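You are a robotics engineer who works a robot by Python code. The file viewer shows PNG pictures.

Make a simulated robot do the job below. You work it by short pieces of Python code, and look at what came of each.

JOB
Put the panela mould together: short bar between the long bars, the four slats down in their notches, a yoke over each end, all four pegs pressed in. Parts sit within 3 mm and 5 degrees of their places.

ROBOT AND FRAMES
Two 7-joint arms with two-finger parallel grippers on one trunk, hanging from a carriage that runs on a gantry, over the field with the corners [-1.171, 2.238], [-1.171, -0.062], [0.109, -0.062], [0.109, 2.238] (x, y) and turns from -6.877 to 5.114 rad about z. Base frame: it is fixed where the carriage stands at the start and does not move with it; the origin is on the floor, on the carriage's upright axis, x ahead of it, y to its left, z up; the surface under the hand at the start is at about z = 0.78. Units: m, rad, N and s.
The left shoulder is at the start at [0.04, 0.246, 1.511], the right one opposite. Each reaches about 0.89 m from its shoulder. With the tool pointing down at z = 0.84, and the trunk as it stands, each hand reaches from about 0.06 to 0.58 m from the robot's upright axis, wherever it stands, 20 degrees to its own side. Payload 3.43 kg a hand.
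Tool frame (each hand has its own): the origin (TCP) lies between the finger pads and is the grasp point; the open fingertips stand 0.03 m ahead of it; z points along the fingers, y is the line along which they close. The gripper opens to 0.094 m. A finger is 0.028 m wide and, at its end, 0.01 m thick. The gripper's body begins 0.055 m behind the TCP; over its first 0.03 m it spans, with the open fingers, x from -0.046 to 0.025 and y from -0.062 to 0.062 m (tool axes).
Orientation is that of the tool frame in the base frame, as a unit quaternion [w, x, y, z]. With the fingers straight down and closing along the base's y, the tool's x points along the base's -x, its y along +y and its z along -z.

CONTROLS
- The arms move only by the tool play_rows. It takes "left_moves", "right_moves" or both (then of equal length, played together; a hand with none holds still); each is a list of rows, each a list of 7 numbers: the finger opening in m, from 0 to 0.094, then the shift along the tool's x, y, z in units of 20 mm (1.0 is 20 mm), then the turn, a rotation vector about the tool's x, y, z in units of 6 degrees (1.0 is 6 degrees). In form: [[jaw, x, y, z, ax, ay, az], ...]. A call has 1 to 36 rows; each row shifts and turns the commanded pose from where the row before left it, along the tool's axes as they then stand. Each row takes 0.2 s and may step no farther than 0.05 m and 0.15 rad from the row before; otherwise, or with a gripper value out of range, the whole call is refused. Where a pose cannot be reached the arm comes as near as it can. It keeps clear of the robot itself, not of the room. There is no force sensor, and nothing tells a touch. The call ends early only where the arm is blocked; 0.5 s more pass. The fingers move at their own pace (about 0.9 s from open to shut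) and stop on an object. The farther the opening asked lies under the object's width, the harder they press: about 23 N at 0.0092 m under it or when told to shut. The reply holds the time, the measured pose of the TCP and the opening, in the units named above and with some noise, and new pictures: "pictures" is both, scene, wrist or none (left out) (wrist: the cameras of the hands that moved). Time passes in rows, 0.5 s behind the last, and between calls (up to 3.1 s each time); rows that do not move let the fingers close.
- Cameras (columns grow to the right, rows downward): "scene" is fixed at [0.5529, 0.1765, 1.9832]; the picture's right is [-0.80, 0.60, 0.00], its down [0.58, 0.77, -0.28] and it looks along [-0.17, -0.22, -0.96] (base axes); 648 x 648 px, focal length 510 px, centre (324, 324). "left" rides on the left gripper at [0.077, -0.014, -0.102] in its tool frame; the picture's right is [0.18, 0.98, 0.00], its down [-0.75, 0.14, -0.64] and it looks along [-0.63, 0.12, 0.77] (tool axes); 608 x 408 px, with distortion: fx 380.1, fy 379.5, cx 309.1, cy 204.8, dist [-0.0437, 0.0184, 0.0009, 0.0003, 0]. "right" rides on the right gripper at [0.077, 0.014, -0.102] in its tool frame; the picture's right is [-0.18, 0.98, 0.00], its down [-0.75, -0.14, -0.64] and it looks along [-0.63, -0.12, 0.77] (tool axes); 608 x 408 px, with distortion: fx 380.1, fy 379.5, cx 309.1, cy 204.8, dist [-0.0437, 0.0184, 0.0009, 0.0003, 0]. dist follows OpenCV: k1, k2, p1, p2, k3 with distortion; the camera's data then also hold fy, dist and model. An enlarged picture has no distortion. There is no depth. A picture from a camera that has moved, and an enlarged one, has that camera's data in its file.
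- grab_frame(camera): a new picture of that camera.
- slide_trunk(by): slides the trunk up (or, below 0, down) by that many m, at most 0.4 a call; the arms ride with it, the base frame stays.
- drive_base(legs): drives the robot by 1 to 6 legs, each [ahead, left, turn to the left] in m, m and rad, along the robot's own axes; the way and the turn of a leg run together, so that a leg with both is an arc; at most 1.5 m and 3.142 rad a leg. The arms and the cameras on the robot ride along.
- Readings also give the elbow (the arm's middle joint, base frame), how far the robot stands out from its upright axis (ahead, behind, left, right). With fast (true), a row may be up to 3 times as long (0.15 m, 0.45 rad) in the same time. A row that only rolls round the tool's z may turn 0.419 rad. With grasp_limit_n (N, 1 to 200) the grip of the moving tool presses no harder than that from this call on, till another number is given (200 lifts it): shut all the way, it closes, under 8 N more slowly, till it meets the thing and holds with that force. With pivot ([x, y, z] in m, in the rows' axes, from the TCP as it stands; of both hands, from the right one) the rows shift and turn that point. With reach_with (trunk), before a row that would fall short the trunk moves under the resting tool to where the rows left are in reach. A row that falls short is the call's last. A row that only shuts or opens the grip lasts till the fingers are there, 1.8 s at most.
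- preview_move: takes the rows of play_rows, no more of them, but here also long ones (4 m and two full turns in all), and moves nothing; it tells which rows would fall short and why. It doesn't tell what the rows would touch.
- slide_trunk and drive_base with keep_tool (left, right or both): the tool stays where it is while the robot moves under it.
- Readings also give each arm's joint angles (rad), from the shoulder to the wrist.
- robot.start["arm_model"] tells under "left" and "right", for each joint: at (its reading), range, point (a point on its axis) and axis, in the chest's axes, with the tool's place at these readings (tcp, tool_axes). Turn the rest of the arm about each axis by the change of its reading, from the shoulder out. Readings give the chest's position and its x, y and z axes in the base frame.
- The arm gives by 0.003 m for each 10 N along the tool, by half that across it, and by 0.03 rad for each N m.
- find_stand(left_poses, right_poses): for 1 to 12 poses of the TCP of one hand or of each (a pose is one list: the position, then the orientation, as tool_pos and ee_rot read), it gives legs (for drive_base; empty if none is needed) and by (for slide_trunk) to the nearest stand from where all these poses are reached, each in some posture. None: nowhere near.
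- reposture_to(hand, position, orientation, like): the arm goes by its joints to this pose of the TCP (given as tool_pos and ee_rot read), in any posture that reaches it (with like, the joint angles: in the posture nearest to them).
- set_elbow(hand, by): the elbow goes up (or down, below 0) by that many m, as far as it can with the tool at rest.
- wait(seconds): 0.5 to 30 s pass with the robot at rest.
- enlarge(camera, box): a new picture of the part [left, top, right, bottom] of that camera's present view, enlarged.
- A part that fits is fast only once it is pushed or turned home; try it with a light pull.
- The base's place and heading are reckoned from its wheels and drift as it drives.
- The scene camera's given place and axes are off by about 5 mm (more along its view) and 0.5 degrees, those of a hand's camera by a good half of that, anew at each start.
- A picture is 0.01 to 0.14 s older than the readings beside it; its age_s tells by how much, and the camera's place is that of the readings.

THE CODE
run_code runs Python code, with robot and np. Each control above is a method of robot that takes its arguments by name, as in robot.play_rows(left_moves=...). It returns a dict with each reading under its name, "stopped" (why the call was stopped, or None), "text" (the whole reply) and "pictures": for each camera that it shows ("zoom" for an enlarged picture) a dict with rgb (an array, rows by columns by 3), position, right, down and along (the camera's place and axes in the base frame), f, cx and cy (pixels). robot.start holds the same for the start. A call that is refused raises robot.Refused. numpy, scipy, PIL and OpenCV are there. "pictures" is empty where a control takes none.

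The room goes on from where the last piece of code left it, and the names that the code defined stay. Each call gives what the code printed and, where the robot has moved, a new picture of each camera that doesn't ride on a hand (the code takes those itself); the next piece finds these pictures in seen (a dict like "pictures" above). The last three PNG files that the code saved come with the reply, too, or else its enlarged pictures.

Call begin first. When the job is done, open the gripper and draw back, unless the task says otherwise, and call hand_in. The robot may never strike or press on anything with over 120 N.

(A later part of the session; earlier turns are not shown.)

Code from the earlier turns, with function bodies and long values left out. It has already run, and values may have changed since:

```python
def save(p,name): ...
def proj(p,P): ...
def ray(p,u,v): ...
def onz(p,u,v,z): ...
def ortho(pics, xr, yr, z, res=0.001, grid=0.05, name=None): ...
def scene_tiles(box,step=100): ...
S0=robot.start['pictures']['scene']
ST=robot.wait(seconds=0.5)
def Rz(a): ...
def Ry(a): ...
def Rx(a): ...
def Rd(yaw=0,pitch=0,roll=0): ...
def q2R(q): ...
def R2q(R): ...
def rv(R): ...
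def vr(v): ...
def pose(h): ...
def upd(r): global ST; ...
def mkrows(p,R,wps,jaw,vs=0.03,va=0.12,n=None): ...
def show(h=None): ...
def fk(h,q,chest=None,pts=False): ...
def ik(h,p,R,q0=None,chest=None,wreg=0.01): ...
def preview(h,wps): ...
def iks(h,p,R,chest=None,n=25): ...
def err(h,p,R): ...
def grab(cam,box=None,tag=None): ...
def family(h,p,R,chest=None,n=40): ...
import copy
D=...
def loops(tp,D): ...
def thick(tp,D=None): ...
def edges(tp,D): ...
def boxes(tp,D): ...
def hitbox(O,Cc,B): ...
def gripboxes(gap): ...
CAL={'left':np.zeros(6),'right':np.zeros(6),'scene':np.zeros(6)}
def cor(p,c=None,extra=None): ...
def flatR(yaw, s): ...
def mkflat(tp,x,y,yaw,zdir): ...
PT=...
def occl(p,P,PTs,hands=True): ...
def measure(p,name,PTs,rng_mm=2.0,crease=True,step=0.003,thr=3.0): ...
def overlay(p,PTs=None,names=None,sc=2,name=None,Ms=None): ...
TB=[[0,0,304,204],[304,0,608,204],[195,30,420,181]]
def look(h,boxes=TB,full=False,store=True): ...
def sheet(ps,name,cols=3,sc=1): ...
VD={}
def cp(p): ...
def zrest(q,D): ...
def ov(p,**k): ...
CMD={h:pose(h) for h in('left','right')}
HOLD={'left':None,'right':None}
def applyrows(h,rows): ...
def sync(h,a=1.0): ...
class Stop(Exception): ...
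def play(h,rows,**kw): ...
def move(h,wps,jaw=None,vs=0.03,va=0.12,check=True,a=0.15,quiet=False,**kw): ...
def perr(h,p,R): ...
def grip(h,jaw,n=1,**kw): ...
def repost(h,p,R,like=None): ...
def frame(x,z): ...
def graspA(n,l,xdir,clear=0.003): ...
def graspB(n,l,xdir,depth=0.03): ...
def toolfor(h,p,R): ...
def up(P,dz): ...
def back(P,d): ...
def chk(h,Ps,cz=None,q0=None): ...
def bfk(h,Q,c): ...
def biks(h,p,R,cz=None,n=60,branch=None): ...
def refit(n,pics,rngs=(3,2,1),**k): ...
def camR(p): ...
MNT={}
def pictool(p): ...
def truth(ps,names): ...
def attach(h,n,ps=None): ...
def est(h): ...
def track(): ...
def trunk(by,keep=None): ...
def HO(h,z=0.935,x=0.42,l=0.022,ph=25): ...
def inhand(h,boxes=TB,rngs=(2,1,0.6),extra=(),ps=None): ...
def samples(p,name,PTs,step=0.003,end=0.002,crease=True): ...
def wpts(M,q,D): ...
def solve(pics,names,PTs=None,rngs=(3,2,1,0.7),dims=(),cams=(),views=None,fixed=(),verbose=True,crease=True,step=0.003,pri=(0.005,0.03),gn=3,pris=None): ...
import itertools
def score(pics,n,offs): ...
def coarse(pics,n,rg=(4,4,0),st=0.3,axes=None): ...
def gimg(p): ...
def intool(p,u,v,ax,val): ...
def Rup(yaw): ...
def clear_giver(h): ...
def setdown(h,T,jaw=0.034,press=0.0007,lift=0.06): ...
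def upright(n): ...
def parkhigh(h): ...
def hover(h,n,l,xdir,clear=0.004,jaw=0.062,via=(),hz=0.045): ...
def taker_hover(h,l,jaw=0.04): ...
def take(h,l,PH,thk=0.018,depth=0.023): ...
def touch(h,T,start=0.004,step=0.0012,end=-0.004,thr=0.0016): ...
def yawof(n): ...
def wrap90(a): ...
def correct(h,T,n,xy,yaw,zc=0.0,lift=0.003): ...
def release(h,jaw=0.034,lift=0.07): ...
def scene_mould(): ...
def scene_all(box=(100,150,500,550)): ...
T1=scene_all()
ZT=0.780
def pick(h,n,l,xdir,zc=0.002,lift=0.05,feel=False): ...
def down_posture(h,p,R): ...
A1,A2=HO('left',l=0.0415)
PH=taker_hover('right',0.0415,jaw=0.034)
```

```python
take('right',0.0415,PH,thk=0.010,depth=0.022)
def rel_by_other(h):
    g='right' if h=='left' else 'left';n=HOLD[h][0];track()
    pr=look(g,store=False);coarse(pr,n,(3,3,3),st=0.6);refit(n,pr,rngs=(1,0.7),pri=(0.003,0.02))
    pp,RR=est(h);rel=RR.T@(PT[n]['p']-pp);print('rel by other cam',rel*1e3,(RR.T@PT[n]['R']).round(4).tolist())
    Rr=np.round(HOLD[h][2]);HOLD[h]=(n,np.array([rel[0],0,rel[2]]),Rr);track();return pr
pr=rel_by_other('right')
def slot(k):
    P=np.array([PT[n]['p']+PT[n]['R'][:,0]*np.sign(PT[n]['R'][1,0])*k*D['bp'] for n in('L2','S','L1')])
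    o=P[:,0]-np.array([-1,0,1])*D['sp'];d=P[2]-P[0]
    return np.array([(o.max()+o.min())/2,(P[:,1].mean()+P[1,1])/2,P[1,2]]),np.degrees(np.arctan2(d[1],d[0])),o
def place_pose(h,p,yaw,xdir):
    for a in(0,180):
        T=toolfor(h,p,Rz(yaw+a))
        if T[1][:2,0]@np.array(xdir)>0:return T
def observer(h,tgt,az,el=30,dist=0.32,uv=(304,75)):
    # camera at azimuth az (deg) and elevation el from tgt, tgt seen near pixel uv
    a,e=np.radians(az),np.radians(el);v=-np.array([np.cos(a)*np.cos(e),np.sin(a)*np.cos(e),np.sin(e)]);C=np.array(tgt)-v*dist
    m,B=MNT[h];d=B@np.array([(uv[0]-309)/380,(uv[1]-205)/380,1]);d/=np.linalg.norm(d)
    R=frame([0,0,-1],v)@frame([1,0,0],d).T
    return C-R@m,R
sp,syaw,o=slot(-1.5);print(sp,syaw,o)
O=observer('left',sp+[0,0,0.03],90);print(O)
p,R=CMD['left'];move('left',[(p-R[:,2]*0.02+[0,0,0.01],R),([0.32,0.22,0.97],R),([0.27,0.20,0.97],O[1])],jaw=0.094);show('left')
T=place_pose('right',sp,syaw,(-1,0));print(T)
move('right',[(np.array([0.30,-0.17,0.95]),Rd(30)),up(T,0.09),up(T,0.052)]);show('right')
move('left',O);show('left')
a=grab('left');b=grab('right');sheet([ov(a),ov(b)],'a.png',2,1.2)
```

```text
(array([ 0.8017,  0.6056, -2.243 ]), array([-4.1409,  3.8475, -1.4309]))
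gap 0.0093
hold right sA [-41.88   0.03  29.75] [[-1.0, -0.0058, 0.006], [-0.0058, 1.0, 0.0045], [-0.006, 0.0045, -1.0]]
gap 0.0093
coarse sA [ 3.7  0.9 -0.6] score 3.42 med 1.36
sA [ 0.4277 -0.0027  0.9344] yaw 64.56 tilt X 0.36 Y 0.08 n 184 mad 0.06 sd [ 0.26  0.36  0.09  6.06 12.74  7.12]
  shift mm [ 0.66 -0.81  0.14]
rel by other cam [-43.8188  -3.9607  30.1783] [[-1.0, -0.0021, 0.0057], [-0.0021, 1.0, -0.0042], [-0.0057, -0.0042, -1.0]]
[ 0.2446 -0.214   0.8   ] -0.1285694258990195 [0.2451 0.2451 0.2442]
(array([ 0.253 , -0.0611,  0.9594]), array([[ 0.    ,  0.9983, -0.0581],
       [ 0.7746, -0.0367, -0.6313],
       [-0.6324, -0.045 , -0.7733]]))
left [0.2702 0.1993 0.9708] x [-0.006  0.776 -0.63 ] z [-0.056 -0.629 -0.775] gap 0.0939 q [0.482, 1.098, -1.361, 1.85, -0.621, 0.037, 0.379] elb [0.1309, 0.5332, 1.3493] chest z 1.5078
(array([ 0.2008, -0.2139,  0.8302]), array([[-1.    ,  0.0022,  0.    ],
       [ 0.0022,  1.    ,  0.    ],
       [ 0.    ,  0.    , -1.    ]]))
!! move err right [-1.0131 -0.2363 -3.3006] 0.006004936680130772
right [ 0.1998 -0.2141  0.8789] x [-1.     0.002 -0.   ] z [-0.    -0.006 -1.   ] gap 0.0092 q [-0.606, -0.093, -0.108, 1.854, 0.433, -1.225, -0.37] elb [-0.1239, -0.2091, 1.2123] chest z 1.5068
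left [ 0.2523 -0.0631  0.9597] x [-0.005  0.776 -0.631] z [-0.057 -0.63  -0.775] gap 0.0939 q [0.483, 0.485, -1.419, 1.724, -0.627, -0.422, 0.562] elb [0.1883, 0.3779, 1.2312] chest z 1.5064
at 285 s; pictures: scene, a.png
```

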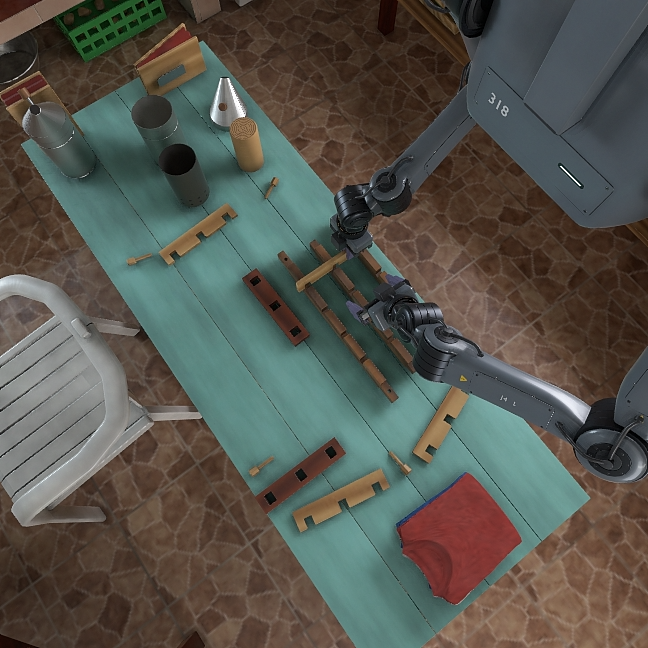

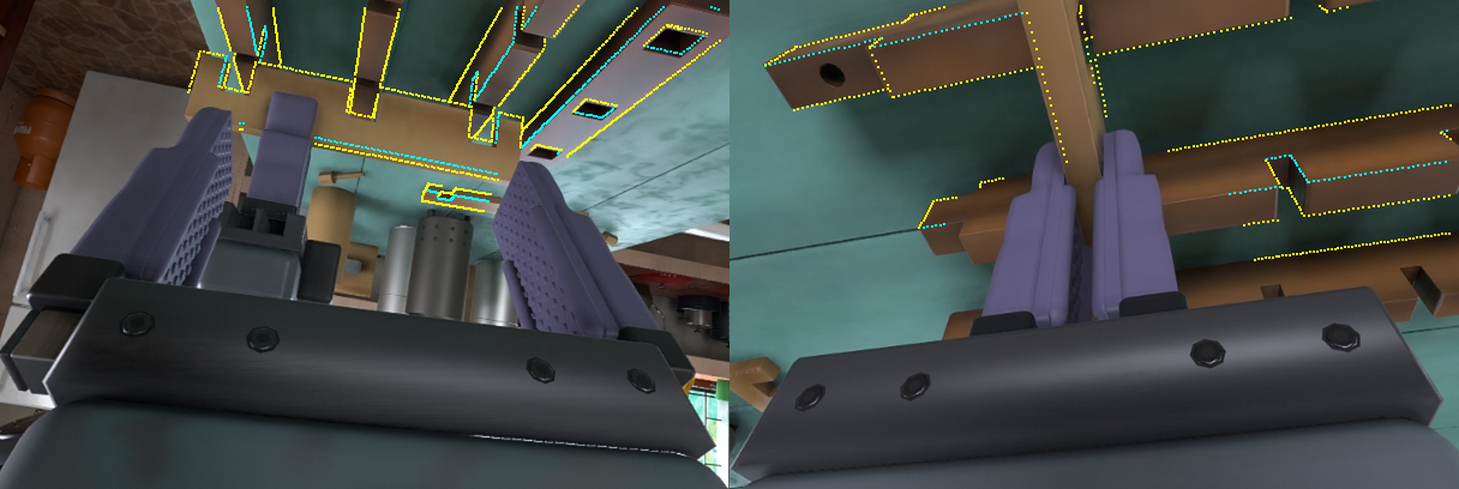

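```python
def camnow(h):
    p,R=pose(h);m,B=MNT[h];Rc=R@B
    return dict(position=p+R@m,right=Rc[:,0],down=Rc[:,1],along=Rc[:,2],f=380.1,fy=379.5,cx=309.1,cy=204.8,dist=[-0.0437,0.0184,0.0009,0.0003,0],cam=h)
def tiles(h,Ps,w=130):
    q=cor(camnow(h) if h!='scene' else S0);W,Hh=(648,648) if h=='scene' else (608,408);hh=w*Hh/W;B=[]
    for P in Ps:
        u,v=proj(q,np.array(P));u=np.clip(u,w/2,W-w/2);v=np.clip(v,hh/2,Hh-hh/2);B.append([int(u-w/2),int(v-hh/2),int(u+w/2),int(v+hh/2)])
    return B
def lock_view(ps,names,rg=3,st=0.4):
    # coarse camera shift so that the fixed parts match, then fine
    v=ps[0]['vid'];VD[v]=np.zeros(6);Rc=camR(ps[0])
    g=np.array(list(itertools.product(np.arange(-rg,rg+1e-6,st),np.arange(-rg,rg+1e-6,st),[0])))*1e-3
    s=sum(score(ps,n,-g@Rc.T) for n in names);VD[v][:3]=g[s.argmax()]
    solve(ps,names,fixed=names,views=(0.002,0.004),rngs=(1,0.7),verbose=False);print('view',ps[0]['cam'],(VD[v]*1e3).round(1),'score %.2f'%(s.max()/len(names)))
BARS=['L2','S','L1']
def gauge(h,sp,syaw,fixed=BARS,own=True,img='a.png',Ps=None):
    g='right' if h=='left' else 'left';n=HOLD[h][0];track()
    if Ps is None:Ps=[[sp[0]+k*0.083,sp[1],(PT[n]['p'][2]+0.8225-0.0225)/2] for k in(-1,0,1)]
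    po=look(g,tiles(g,Ps),store=False);lock_view(po,fixed)
    ph=look(h,[[195,0,420,151],[0,0,304,204],[304,0,608,204]],store=False) if own else []
    if own:
        lock_view(ph,fixed)
        # own camera gives the true tool pose relative to the mould
        q=cp(ph[0]);c=CAL[h];Rc=camR(q)@vr(c[3:]).T;a,B=MNT[h];R=Rc@B.T;p=q['position']-Rc@c[:3]-R@a
        PT[n].update(p=p+R@HOLD[h][1],R=R@HOLD[h][2])
    coarse(po,n,(3,0,3),st=0.3)
    solve(po+ph,[n]+fixed,fixed=fixed,views=(0.002,0.004),rngs=(1,0.7,0.5),pri=(0.002,0.01),verbose=False)
    q=PT[n];e=(q['p']-sp)*1e3;dy=wrap90(yawof(n)-syaw);X=q['R'][:,0]*np.sign(q['R'][0,0]);Y=np.cross(q['R'][:,2],X)
    print('offset mm',e.round(2),'yaw err %.2f'%dy,'pitch %.2f roll %.2f'%(np.degrees(X[2]),np.degrees(Y[2])))
    sheet([ov(p) for p in po+ph],img,3,0.8);return e*1e-3,dy,X[2],Y[2]
E=gauge('right',sp,syaw)
```

```text
view left [ 0.3 -1.6 -0.9 -1.5  0.4 -2. ] score 2.62
view right [ 1.  -0.5  1.2 -1.6  0.1  1.5] score 2.57
coarse sA [0.6 0.  1.5] score 2.95 med 0.84
offset mm [ 0.35 -0.5  50.04] yaw err -0.10 pitch 0.31 roll -0.37
at 285 s; pictures: a.png
```

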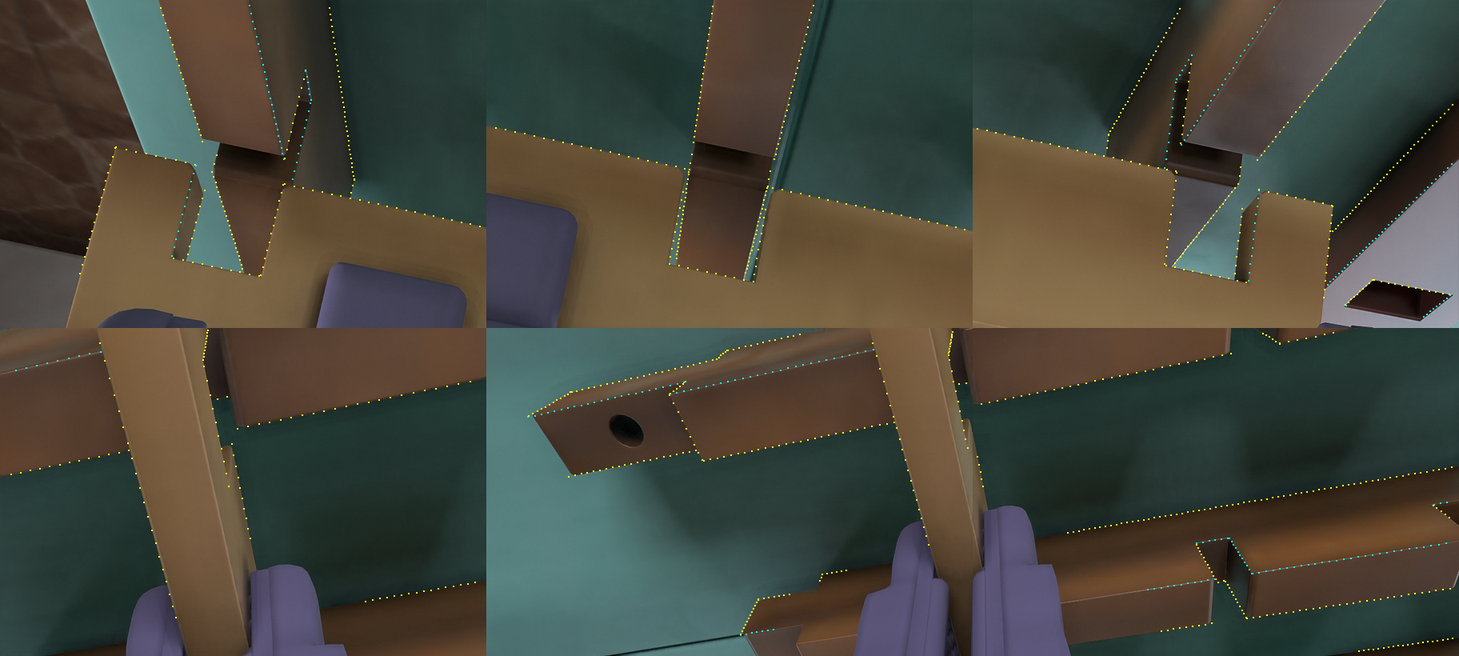

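```python
def adjust(h,E,z,gain=1.0,rot=True,vs=0.005):
    e,dy,pit,rol=E;n=HOLD[h][0];p,R=CMD[h];c=p+R@HOLD[h][1]
    Q=vr(np.array([-rol,pit,-np.radians(dy)])*gain) if rot else np.eye(3)
    c2=c-np.r_[e[:2]*gain,0];P1=(c2+Q@(p-c),Q@R)
    move(h,[P1,up(P1,z-e[2])],vs=vs,a=0,check=False,quiet=True);print('read-cmd',perr(h,*CMD[h]))
adjust('right',E,0.026)
E=gauge('right',sp,syaw)
```

```text
read-cmd (array([-0.0231, -0.668 , -2.8973]), array([-6.4989,  0.6543, -3.4485]))
view left [ 0.4 -1.2 -1.1  1.1  0.7 -1.7] score 2.19
view right [ 0.8 -0.1 -0.5 -3.3 -1.6  1.5] score 1.52
coarse sA [0.6 0.  1.8] score 2.25 med 0.76
offset mm [-0.37  0.27 25.83] yaw err -0.12 pitch -0.15 roll 0.04
at 287 s; pictures: scene, a.png
```

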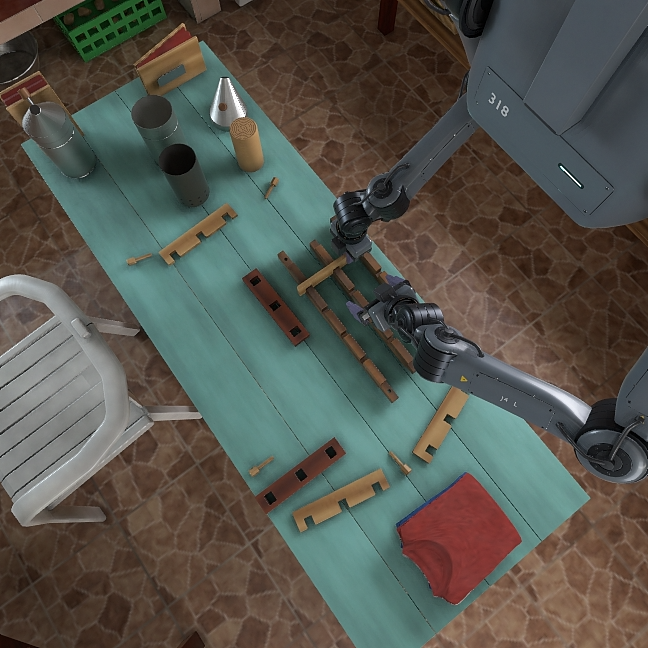

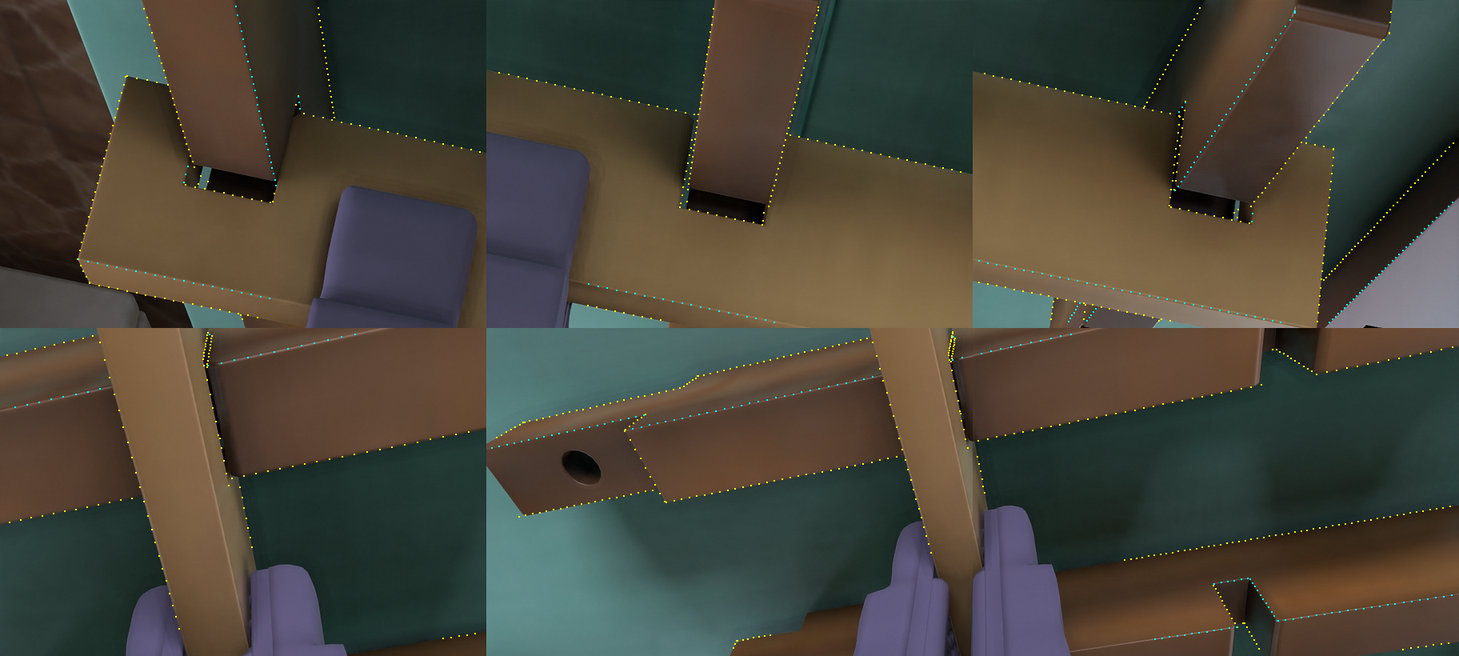

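```python
CMD['right']=(CMD['right'][0]+[-0.0003,-0.0004,-0.0028],CMD['right'][1])
adjust('right',E,0.014,gain=0.5,rot=False,vs=0.002)
E=gauge('right',sp,syaw,own=False)
if abs(E[0][2]-0.014)<0.0015:
    adjust('right',E,-0.0005,gain=0.0,rot=False,vs=0.002)
    E=gauge('right',sp,syaw,own=False,img='b.png')
```

```text
read-cmd (array([ 0.5938, -0.032 ,  1.1357]), array([-6.4989,  0.6543, -3.4485]))
view left [ 1.4 -1.6 -0.1  0.7 -1.4 -5.5] score 2.23
coarse sA [ 0.6 -0.   0.3] score 2.17 med 0.71
offset mm [ 0.42 -1.03 13.73] yaw err -0.18 pitch -0.24 roll 0.30
read-cmd (array([ 0.8938, -0.332 ,  0.5653]), array([-6.4989,  0.6543, -3.4485]))
view left [ 1.6 -1.6  0.1  0.7 -1.3 -6.8] score 2.24
coarse sA [ 0.  -0.   0.6] score 2.12 med 0.80
offset mm [-0.17 -1.35 -0.68] yaw err -0.08 pitch -0.25 roll -0.03
at 290 s; pictures: scene, a.png, b.png
```

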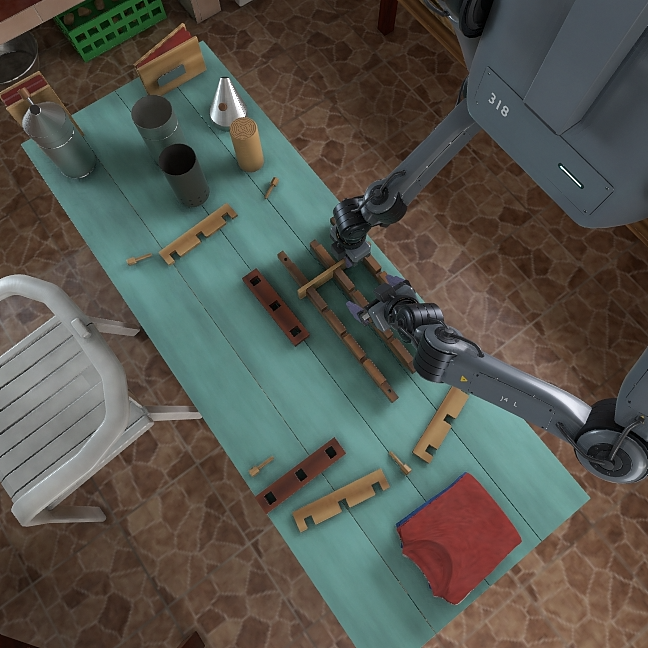

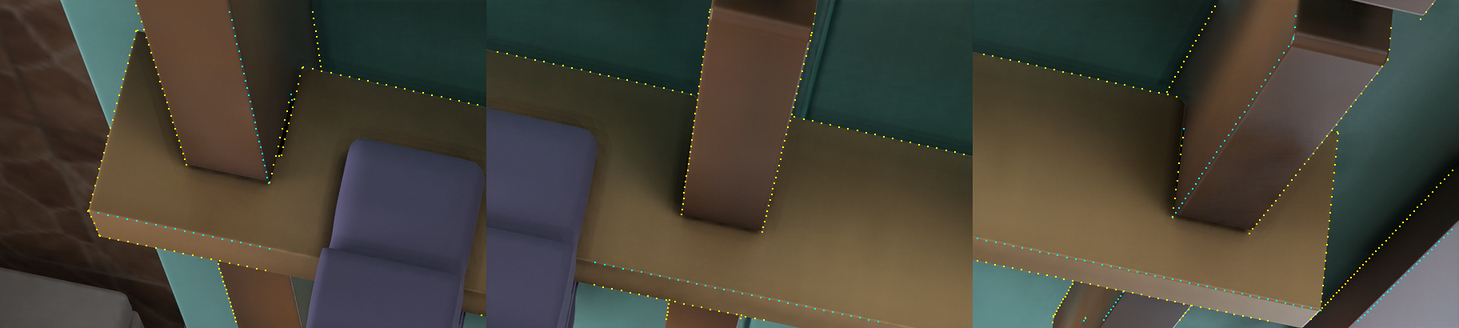

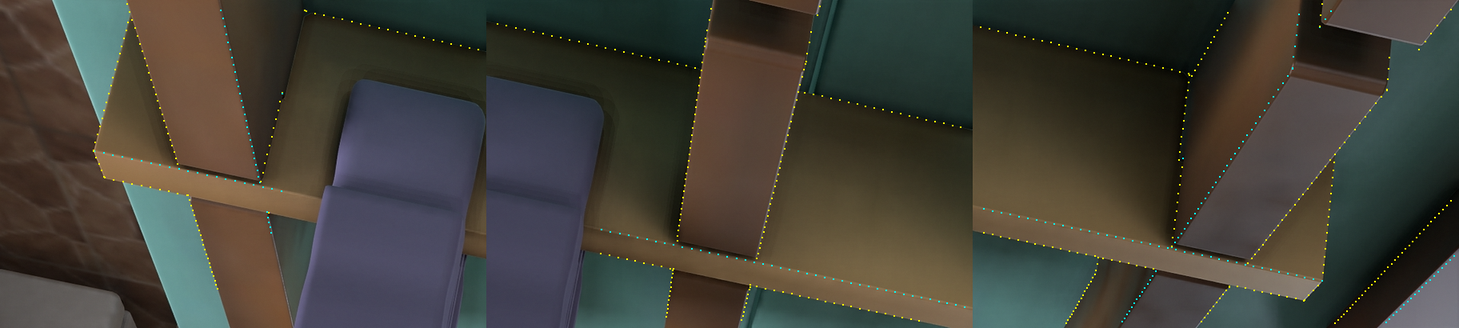

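```python
release('right',jaw=0.024,lift=0.08)
PT['sA'].update(p=sp.copy(),R=Rz(syaw),mode='up')
move('left',[([0.27,0.10,0.98],CMD['left'][1]),([0.33,0.30,0.96],Rd(-110))]);show('left')
move('right',[([0.28,-0.28,0.95],Rd(20)),([0.40,-0.33,0.97],Rd(65))]);show('right')
ASM=BARS+['sA']
def survey(img='b.png'):
    zs=scene_mould();solve(zs,ASM,rngs=(2,1,0.7));sheet([ov(z) for z in zs],img,4,0.55)
survey()
hover('left','sB',0.0415,(1,0),clear=0.004,hz=0.05,jaw=0.06,via=[([0.31,0.26,0.92],Rd(-150))])
```

```text
left [0.3303 0.2998 0.9601] x [ 0.337  0.941 -0.004] z [-0.002 -0.004 -1.   ] gap 0.0939 q [0.737, 1.0, -1.452, 1.806, -1.044, -0.538, 0.286] elb [0.1847, 0.5147, 1.355] chest z 1.5074
right [ 0.4012 -0.3294  0.9725] x [-0.421 -0.907  0.004] z [-0.006 -0.002 -1.   ] gap 0.0246 q [-0.059, -0.024, 0.267, 1.705, -0.164, -1.646, -1.239] elb [0.0532, -0.2467, 1.1683] chest z 1.5074
L2 [ 0.1619 -0.1011  0.8   ] yaw 89.99  n 845 mad 0.05 sd [0.03 0.09 0.27]
S [ 0.2451 -0.1015  0.8   ] yaw 89.88  n 977 mad 0.11 sd [0.03 0.09 0.3 ]
L1 [ 0.3277 -0.1015  0.8   ] yaw 89.99  n 555 mad 0.12 sd [0.04 0.12 0.31]
sA [ 0.2445 -0.2138  0.8   ] yaw -0.28  n 381 mad 0.06 sd [0.14 0.05 0.93]
left [0.296  0.2413 0.8611] x [0.943 0.333 0.006] z [ 0.006  0.001 -1.   ] gap 0.06 q [0.705, 0.771, -1.7, 1.592, -0.761, -0.595, -0.628] elb [0.2082, 0.4602, 1.3017] chest z 1.5069
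coarse sB [ 0.7 -0.1  0. ] score 3.38 med 1.25
sB [0.2577 0.2274 0.7825] yaw 19.53  n 175 mad 0.09 sd [0.12 0.09 1.74]
  shift mm [0.16 0.07 0.  ]
at 301 s; pictures: scene, b.png, a.png
```

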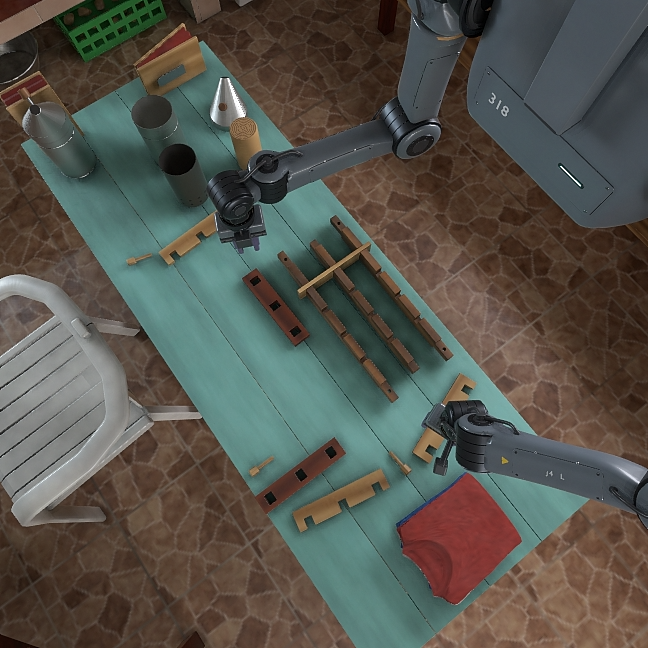

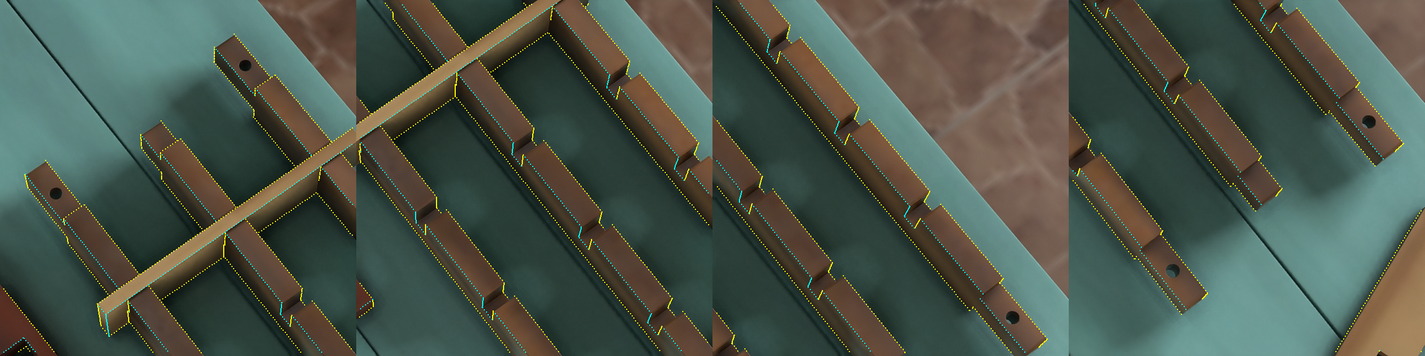

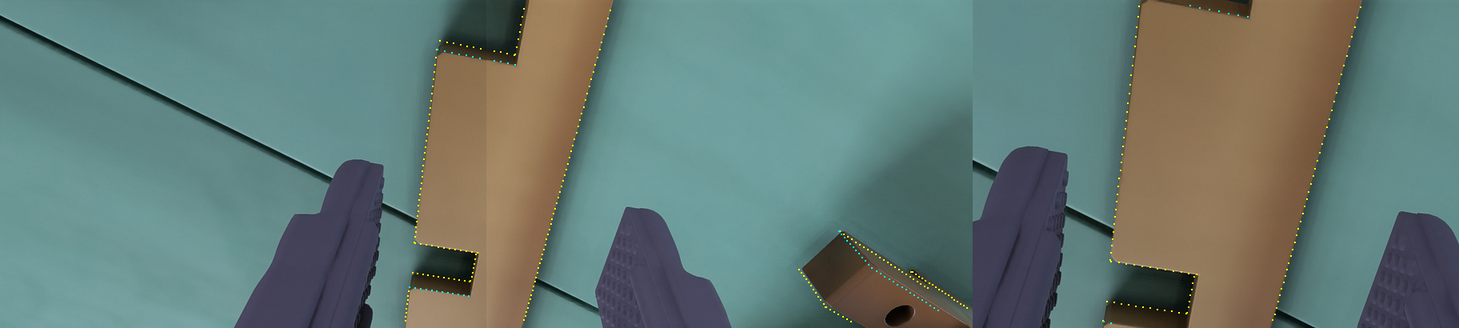

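```python
ps=pick('left','sB',0.0415,(1,0),zc=0.002,feel=True)
A1,A2=HO('left',l=0.0415)
move('left',[up(CMD['left'],0.07),A1],va=0.10);move('left',A2,va=0.10);show('left')
def taker_hover(h,l,jaw=0.04):
    g='right' if h=='left' else 'left';s=1 if h=='left' else -1;n=HOLD[g][0]
    GB=graspB(n,l,(0,s,0))
    move(h,[([0.40,s*0.30,1.0],GB[1]),([0.40,s*0.15,1.005],GB[1]),back(GB,0.042)],jaw=jaw);show(h)
    ps=look(h,store=False,full=True);coarse(ps[1:],n,(0 if PT[n]['tp']!='long' else 4,5,0));refit(n,ps[1:],rngs=(0.7,0.5),pri=(0.001,0.005))
    sheet([ov(ps[0]),ov(ps[3])],'b.png',2,0.7);return copy.deepcopy(PT[n])
PH=taker_hover('right',0.0415,jaw=0.034)
```

```text
coarse sB [-1.  -0.7  0. ] score 3.06 med 0.98
touch [(3.0, 0.4), (2.0, 0.0), (1.0, -1.7), (0.0, -0.7), (-1.0, -0.2), (-2.0, 1.9)]
at grasp (array([-1.2071,  1.5197, -0.4   ]), array([0.    , 0.    , 1.0138]))
gap 0.0441
hold left sB [-41.51  -0.22  29.72] [[1.0, 0.0, -0.001], [0.001, 0.0, 1.0], [0.0, -1.0, 0.0]]
coarse sB [-1.9 -0.8 -0. ] score 2.87 med 1.10
hold left sB [-43.51   0.1   27.  ] [[1.0, -0.0, -0.001], [0.001, 0.0, 1.0], [0.0, -1.0, -0.0]]
sB [0.2559 0.2264 0.8313] yaw 19.31 tilt X -0.01 Y 89.95 n 85 mad 0.04 sd [0.25 0.33 0.65 9.14 7.76 4.82]
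  shift mm [-0.49 -0.14 -1.66]
hold left sB [-44.02   0.07  28.66] [[1.0, 0.003, -0.005], [0.005, -0.0005, 1.0], [0.003, -1.0, -0.0006]]
gap 0.0441
left [0.4157 0.0482 0.935 ] x [0.418 0.908 0.002] z [ 0.908 -0.418 -0.   ] gap 0.0441 q [0.367, 0.213, -1.948, 0.827, 1.312, -0.079, -0.478] elb [0.1473, 0.2907, 1.1869] chest z 1.5059
right [ 0.4067 -0.0425  1.0056] x [-0.425 -0.905 -0.003] z [ 0.003  0.002 -1.   ] gap 0.0345 q [0.065, -0.042, -0.494, 1.649, -0.042, -1.723, -0.593] elb [0.0858, -0.2171, 1.1707] chest z 1.5059
coarse sB [-0.4  0.2  0. ] score 3.67 med 1.02
sB [ 0.4228 -0.0044  0.9341] yaw 64.93 tilt X 0.37 Y -0.02 n 121 mad 0.02 sd [0.42 0.82 0.89 4.72 2.95 1.72]
  shift mm [-0.18 -0.4  -0.69]
at 317 s; pictures: scene, a.png, b.png
```

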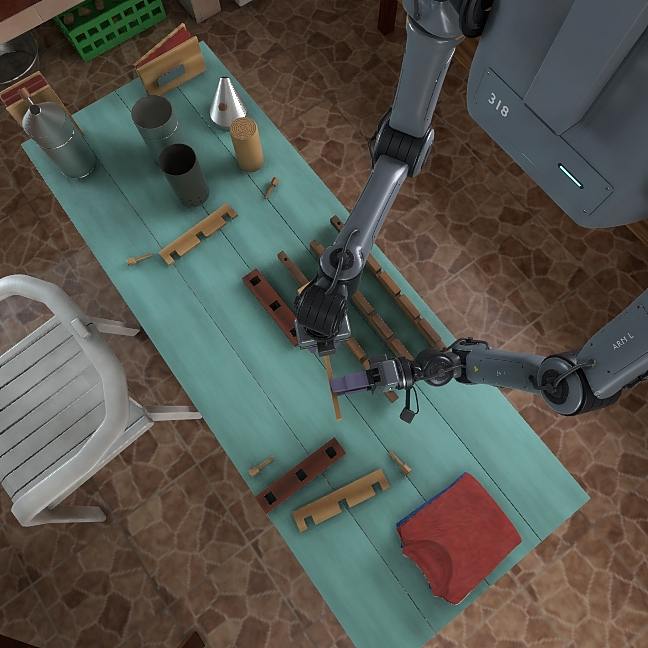

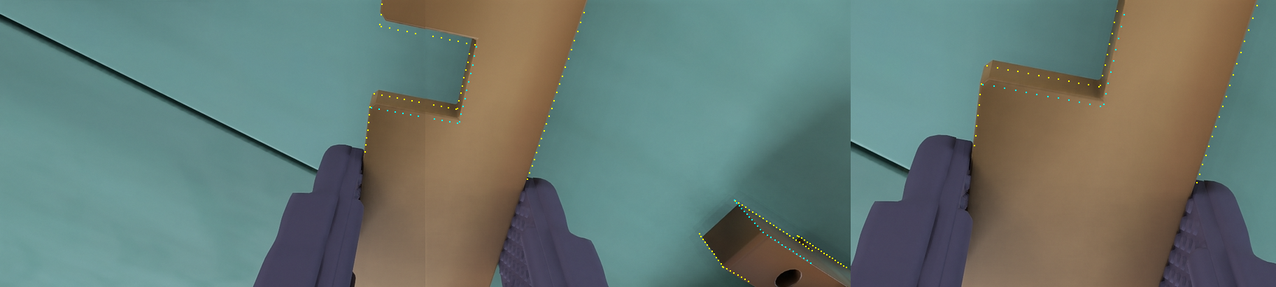

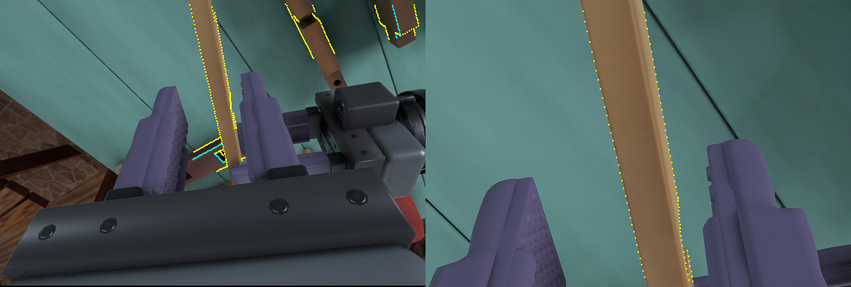

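```python
def to_slot(h,k):
    global sp,syaw
    g='right' if h=='left' else 'left';s=1 if g=='left' else -1
    sp,syaw,o=slot(k);print(sp,syaw,o)
    O=observer(g,sp+[0,0,0.03],90*s,el=32 if g=='left' else 38,dist=0.33)
    p,R=CMD[g];move(g,[(p-R[:,2]*0.02+[0,0,0.01],R),([0.32,s*0.22,0.97],R),([0.27,s*max(0.22,s*O[0][1]+0.05),0.98],O[1])],jaw=0.094);show(g)
    T=place_pose(h,sp,syaw,(-1,0))
    move(h,[(np.array([0.30,sp[1]-s*0.02,0.95]),Rd(30*s)),up(T,0.09),up(T,0.054)]);show(h)
    move(g,O);show(g)
take('right',0.0415,PH,thk=0.010,depth=0.022);pr=rel_by_other('right')
to_slot('right',-0.5)
E=gauge('right',sp,syaw,fixed=ASM)
adjust('right',E,0.026)
E=gauge('right',sp,syaw,fixed=ASM)
```

```text
(array([ 1.9895,  1.3531, -0.575 ]), array([-3.531 , -0.3753,  0.0606]))
gap 0.0097
hold right sB [-41.19   0.19  30.05] [[-1.0, -0.0001, 0.002], [-0.0001, 1.0, -0.0001], [-0.002, -0.0001, -1.0]]
gap 0.0096
coarse sB [2.7 0.1 0.6] score 3.21 med 1.39
sB [ 0.4262 -0.0047  0.9348] yaw 64.60 tilt X 0.41 Y 0.59 n 185 mad 0.08 sd [ 0.26  0.38  0.09  6.02 12.5   6.98]
  shift mm [ 0.28 -0.2   0.14]
rel by other cam [-42.3312  -2.7417  29.3093] [[-1.0, -0.0042, 0.0027], [-0.0042, 0.9999, -0.0106], [-0.0027, -0.0107, -0.9999]]
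[ 0.2448 -0.139   0.8   ] -0.14544243447624391 [0.2449 0.245  0.2447]
left [0.2705 0.2204 0.9816] x [-0.006  0.797 -0.603] z [-0.061 -0.603 -0.796] gap 0.0942 q [0.592, 1.159, -1.473, 1.888, -0.609, 0.051, 0.41] elb [0.1376, 0.5437, 1.3733] chest z 1.5066
right [ 0.2041 -0.1386  0.8828] x [-1.     0.006  0.   ] z [ 0.     0.002 -1.   ] gap 0.0096 q [-0.515, 0.11, -0.469, 1.817, 0.489, -1.276, -0.002] elb [-0.1013, -0.2689, 1.1993] chest z 1.5068
left [0.2547 0.0187 0.9708] x [-0.003  0.797 -0.604] z [-0.062 -0.602 -0.796] gap 0.0942 q [0.562, 0.698, -1.494, 1.862, -0.613, -0.346, 0.6] elb [0.1907, 0.4409, 1.2706] chest z 1.508
view left [ 0.5 -1.7 -2.7 -0.5  1.6 -1.8] score 2.00
view right [ 1.3 -1.6 -0.5 -1.8  1.6  1.5] score 2.41
coarse sB [-0.6  0.  -0.6] score 2.91 med 0.85
offset mm [-0.17  1.45 52.02] yaw err -0.18 pitch 0.06 roll 0.17
read-cmd (array([ 0.8872, -0.5698, -0.2208]), array([-5.1659,  6.9365, -4.2833]))
view left [ 0.2 -1.5 -2.  -0.3  2.  -1.2] score 2.02
view right [ 1.6 -0.6  0.4 -1.5  0.6  0.6] score 1.85
coarse sB [-0.6 -0.  -0.6] score 2.34 med 0.70
offset mm [ 0.03 -1.32 25.56] yaw err -0.19 pitch -0.21 roll -0.21
at 332 s; pictures: scene, a.png
```

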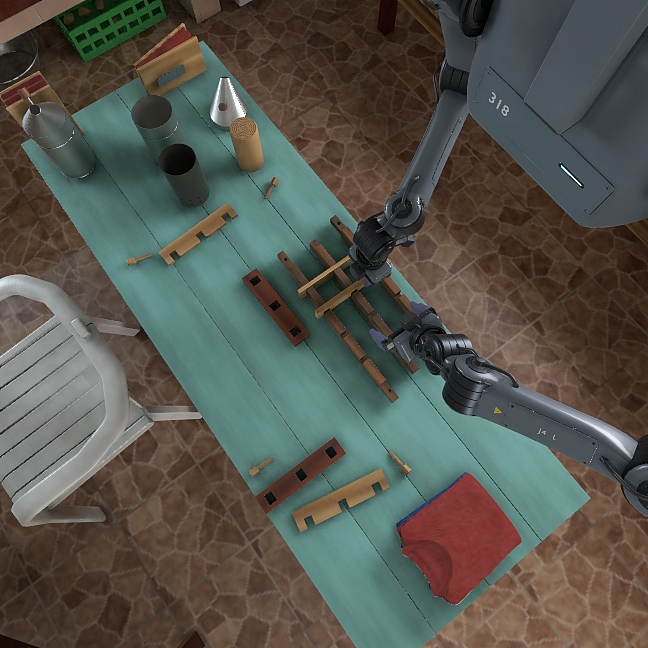

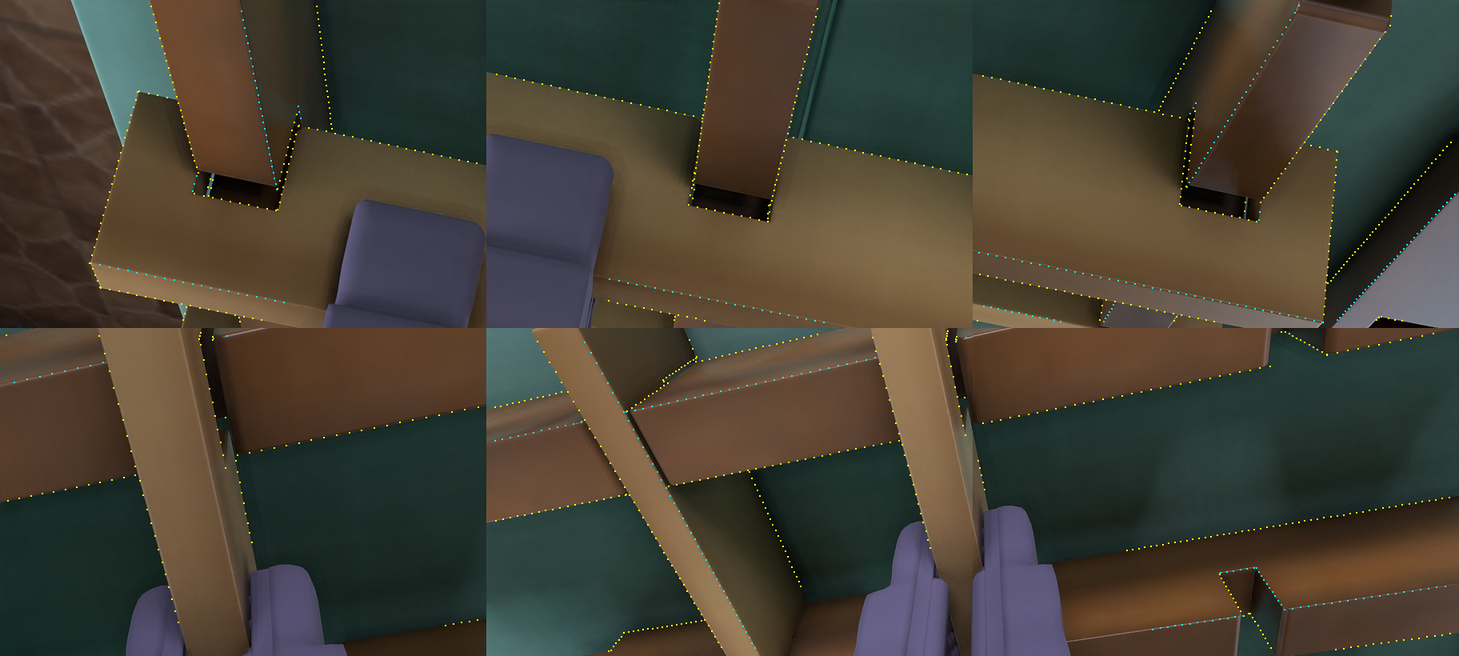

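```python
def insert(h,fixed):
    global E
    for i in range(4):
        if np.abs(E[0][:2]).max()<0.00065 and abs(E[1])<0.4:break
        adjust(h,E,0.026,gain=0.7,rot=abs(E[1])>0.35);E=gauge(h,sp,syaw,fixed=fixed)
    else:
        print('not aligned');return False
    adjust(h,E,0.015,gain=0.4,rot=False,vs=0.002);E=gauge(h,sp,syaw,fixed=fixed,own=False)
    if abs(E[0][2]-0.015)>0.0018 or abs(E[2])>0.015:print('stuck?');return False
    adjust(h,E,-0.0007,gain=0.0,rot=False,vs=0.002);E=gauge(h,sp,syaw,fixed=fixed,own=False)
    return abs(E[0][2])<0.0015
ok=insert('right',ASM);print(ok)
```

```text
read-cmd (array([ 0.1108, -0.0908, -0.1621]), array([-3.1657,  4.9368, -4.2816]))
view left [ 1.3 -1.1 -1.4  0.3  0.5 -5.2] score 1.97
view right [ 0.4 -0.5  0.8 -1.8  1.5  2. ] score 1.76
coarse sB [-0.6  0.  -0.3] score 2.31 med 0.76
offset mm [-0.3  -0.44 26.57] yaw err -0.17 pitch -0.24 roll -0.19
read-cmd (array([0.2911, 0.4337, 0.4064]), array([-3.1641,  0.9397, -2.2759]))
view left [ 0.9 -1.  -1.6  1.7  0.9 -3.2] score 2.09
coarse sB [-0.6 -0.  -2.1] score 2.32 med 0.65
offset mm [ 0.03 -0.08 14.97] yaw err -0.03 pitch -0.11 roll 0.14
read-cmd (array([ 0.2911, -0.1663,  0.3766]), array([-3.1641,  0.9397, -2.2759]))
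view left [ 1.  -1.1 -1.7  1.7  1.  -3.9] score 2.30
coarse sB [-0.9 -0.  -1.8] score 2.27 med 0.78
offset mm [-0.39 -0.49 -0.42] yaw err -0.00 pitch -0.05 roll -0.14
True
at 337 s; pictures: scene, a.png
```

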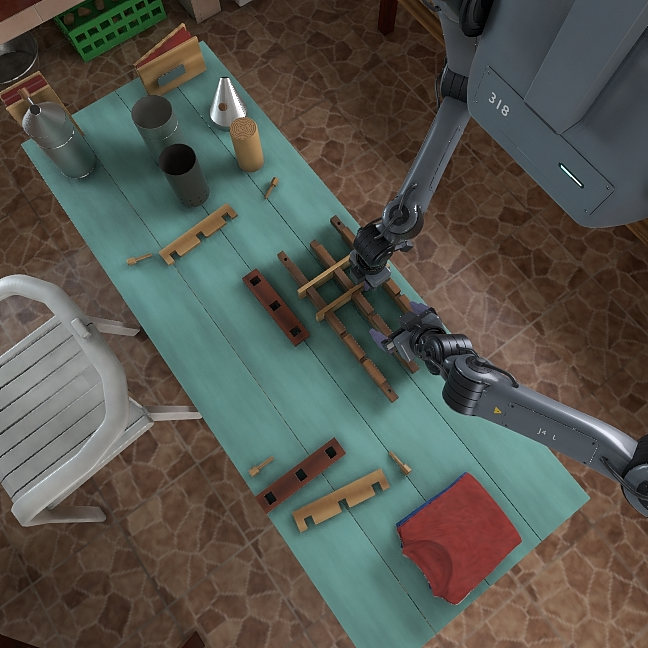

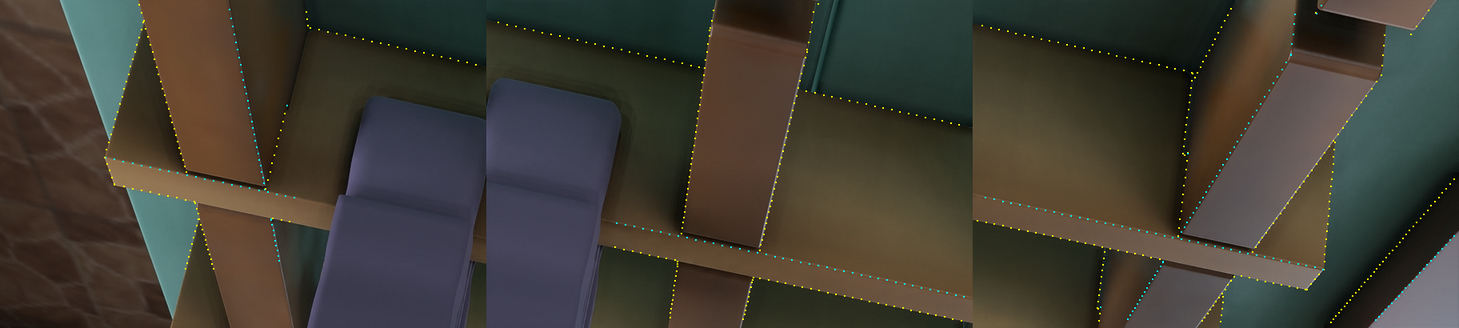

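```python
def finish_slat(h):
    g='right' if h=='left' else 'left';s=1 if g=='left' else -1;n=HOLD[h][0]
    release(h,jaw=0.024,lift=0.08);PT[n].update(p=sp.copy(),R=Rz(syaw),mode='up');ASM.append(n)
    move(g,[([0.28,s*max(0.15,s*CMD[g][0][1]+0.03),0.98],CMD[g][1]),([0.36,s*0.33,0.96],Rd(-110*s))]);show(g)
    move(h,[([0.30,-s*0.28,0.95],Rd(20*s)),([0.40,-s*0.33,0.97],Rd(65*s))]);show(h)
    survey()
finish_slat('right')
G=graspA('sC',0.0415,(1,0),0.004)
for cz in(1.42,1.36):
    for P in(up(G,0.05),G):print(cz,biks('left',P[0],P[1],cz,60)[:2])
```

```text
left [0.3596 0.3282 0.958 ] x [0.341 0.94  0.   ] z [ 0.  0. -1.] gap 0.0942 q [0.852, 1.007, -1.552, 1.705, -1.0, -0.435, 0.215] elb [0.1943, 0.5159, 1.3697] chest z 1.5064
right [ 0.3997 -0.3293  0.9704] x [-0.421 -0.907  0.005] z [ 0.002 -0.006 -1.   ] gap 0.0247 q [-0.058, -0.03, 0.291, 1.703, -0.271, -1.641, -1.157] elb [0.0519, -0.2459, 1.1672] chest z 1.5064
L2 [ 0.1619 -0.1011  0.8   ] yaw 89.98  n 780 mad 0.05 sd [0.04 0.1  0.27]
S [ 0.2449 -0.1015  0.8   ] yaw 89.83  n 930 mad 0.10 sd [0.04 0.1  0.31]
L1 [ 0.3277 -0.1016  0.8   ] yaw 90.01  n 532 mad 0.12 sd [0.04 0.13 0.31]
sA [ 0.2445 -0.2138  0.8   ] yaw -0.29  n 393 mad 0.06 sd [0.14 0.05 0.92]
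sB [ 0.2445 -0.1391  0.8   ] yaw -0.13  n 438 mad 0.06 sd [0.12 0.05 0.75]
1.42 [(0.51, array([ 0.75,  0.12, -0.29,  0.55, -0.77, -1.15, -2.48]), array([0.29, 0.28, 1.19])), (0.51, array([ 0.76,  0.12, -0.3 ,  0.54, -0.77, -1.15, -2.47]), array([0.29, 0.28, 1.19]))]
1.42 [(0.22, array([ 0.8 , -0.07,  0.08,  0.26,  0.21, -1.04,  2.76]), array([0.3 , 0.22, 1.21])), (0.22, array([ 0.8 , -0.07,  0.08,  0.26,  0.21, -1.04,  2.76]), array([0.3 , 0.22, 1.21]))]
1.36 [(0.49, array([ 0.68,  0.09, -0.06,  0.82, -0.94, -1.43, -2.41]), array([0.27, 0.27, 1.12])), (0.49, array([ 0.68,  0.09, -0.06,  0.82, -0.94, -1.43, -2.41]), array([0.27, 0.27, 1.12]))]
1.36 [(0.53, array([ 0.75,  0.13, -0.3 ,  0.58, -0.84, -1.17, -2.41]), array([0.29, 0.28, 1.13])), (0.53, array([ 0.75,  0.13, -0.28,  0.59, -0.83, -1.18, -2.43]), array([0.29, 0.28, 1.13]))]
at 345 s; pictures: scene, b.png
```

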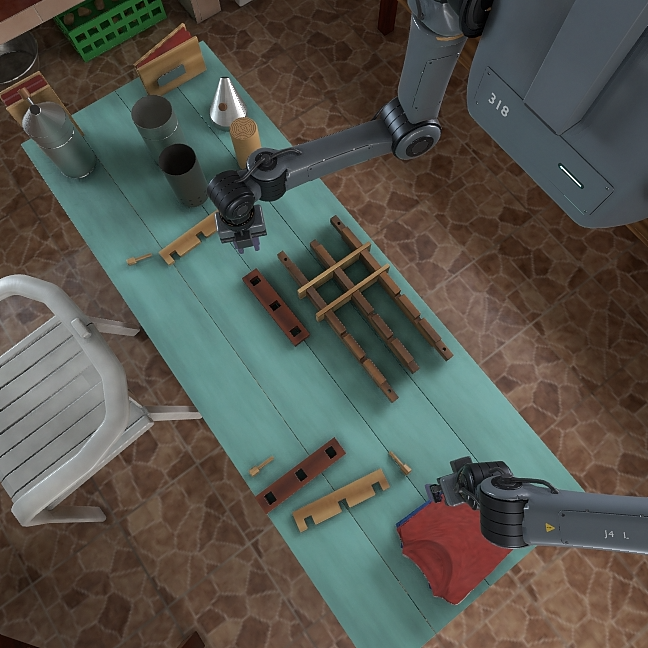

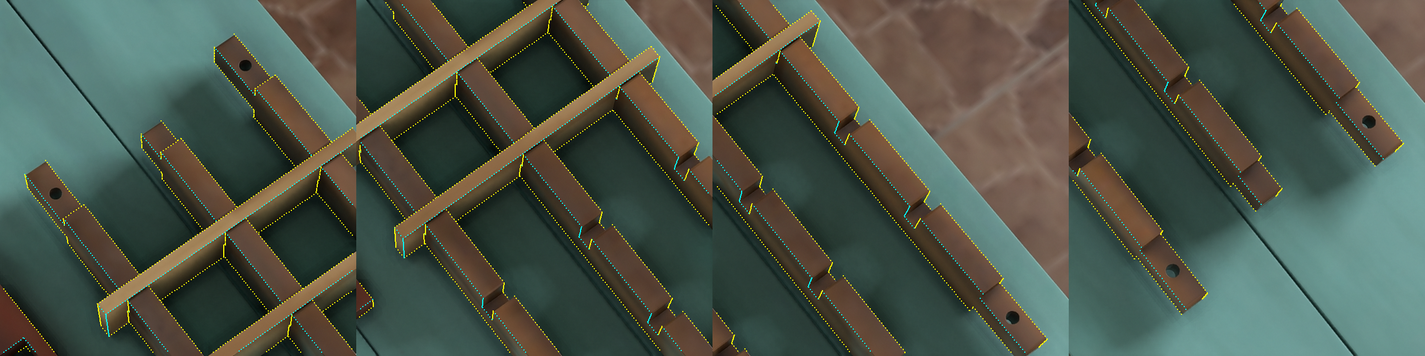

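```python
parkhigh('right')
move('left',([0.48,0.27,1.0],Rd(-140)))
repost('left',[0.52,0.25,1.015],Rd(-150),[0.35,0.05,-0.1,1.3,-0.75,-1.68,-1.85]);show('left')
trunk(-0.14)
hover('left','sC',0.0415,(1,0),clear=0.004,hz=0.05,jaw=0.06,via=[([0.57,0.23,0.875],Rd(-175))])
```

```text
left [0.5191 0.251  1.0162] x [ 0.865  0.502 -0.002] z [-0.002 -0.001 -1.   ] gap 0.0942 q [0.337, -0.044, 0.234, 1.349, -0.873, -1.724, -1.958] elb [0.1806, 0.2406, 1.1981] chest z 1.5064
left read-cmd [ 1.3 -0.3 -2.1]
right read-cmd [ 0.879  0.465 -0.519]
trunk [0.0004, -0.0, 1.3676] 
left [0.6    0.2186 0.86  ] x [ 0.98  -0.199 -0.   ] z [ 0.     0.002 -1.   ] gap 0.0604 q [0.679, 0.099, -0.101, 0.794, -0.923, -1.396, -2.41] elb [0.277, 0.2802, 1.1246] chest z 1.3675
coarse sC [ 0.5 -0.4  0. ] score 3.40 med 1.20
sC [0.5603 0.2278 0.7825] yaw -11.39  n 173 mad 0.12 sd [0.11 0.09 1.76]
  shift mm [ 0.07 -0.06  0.  ]
at 357 s; pictures: scene, a.png
```

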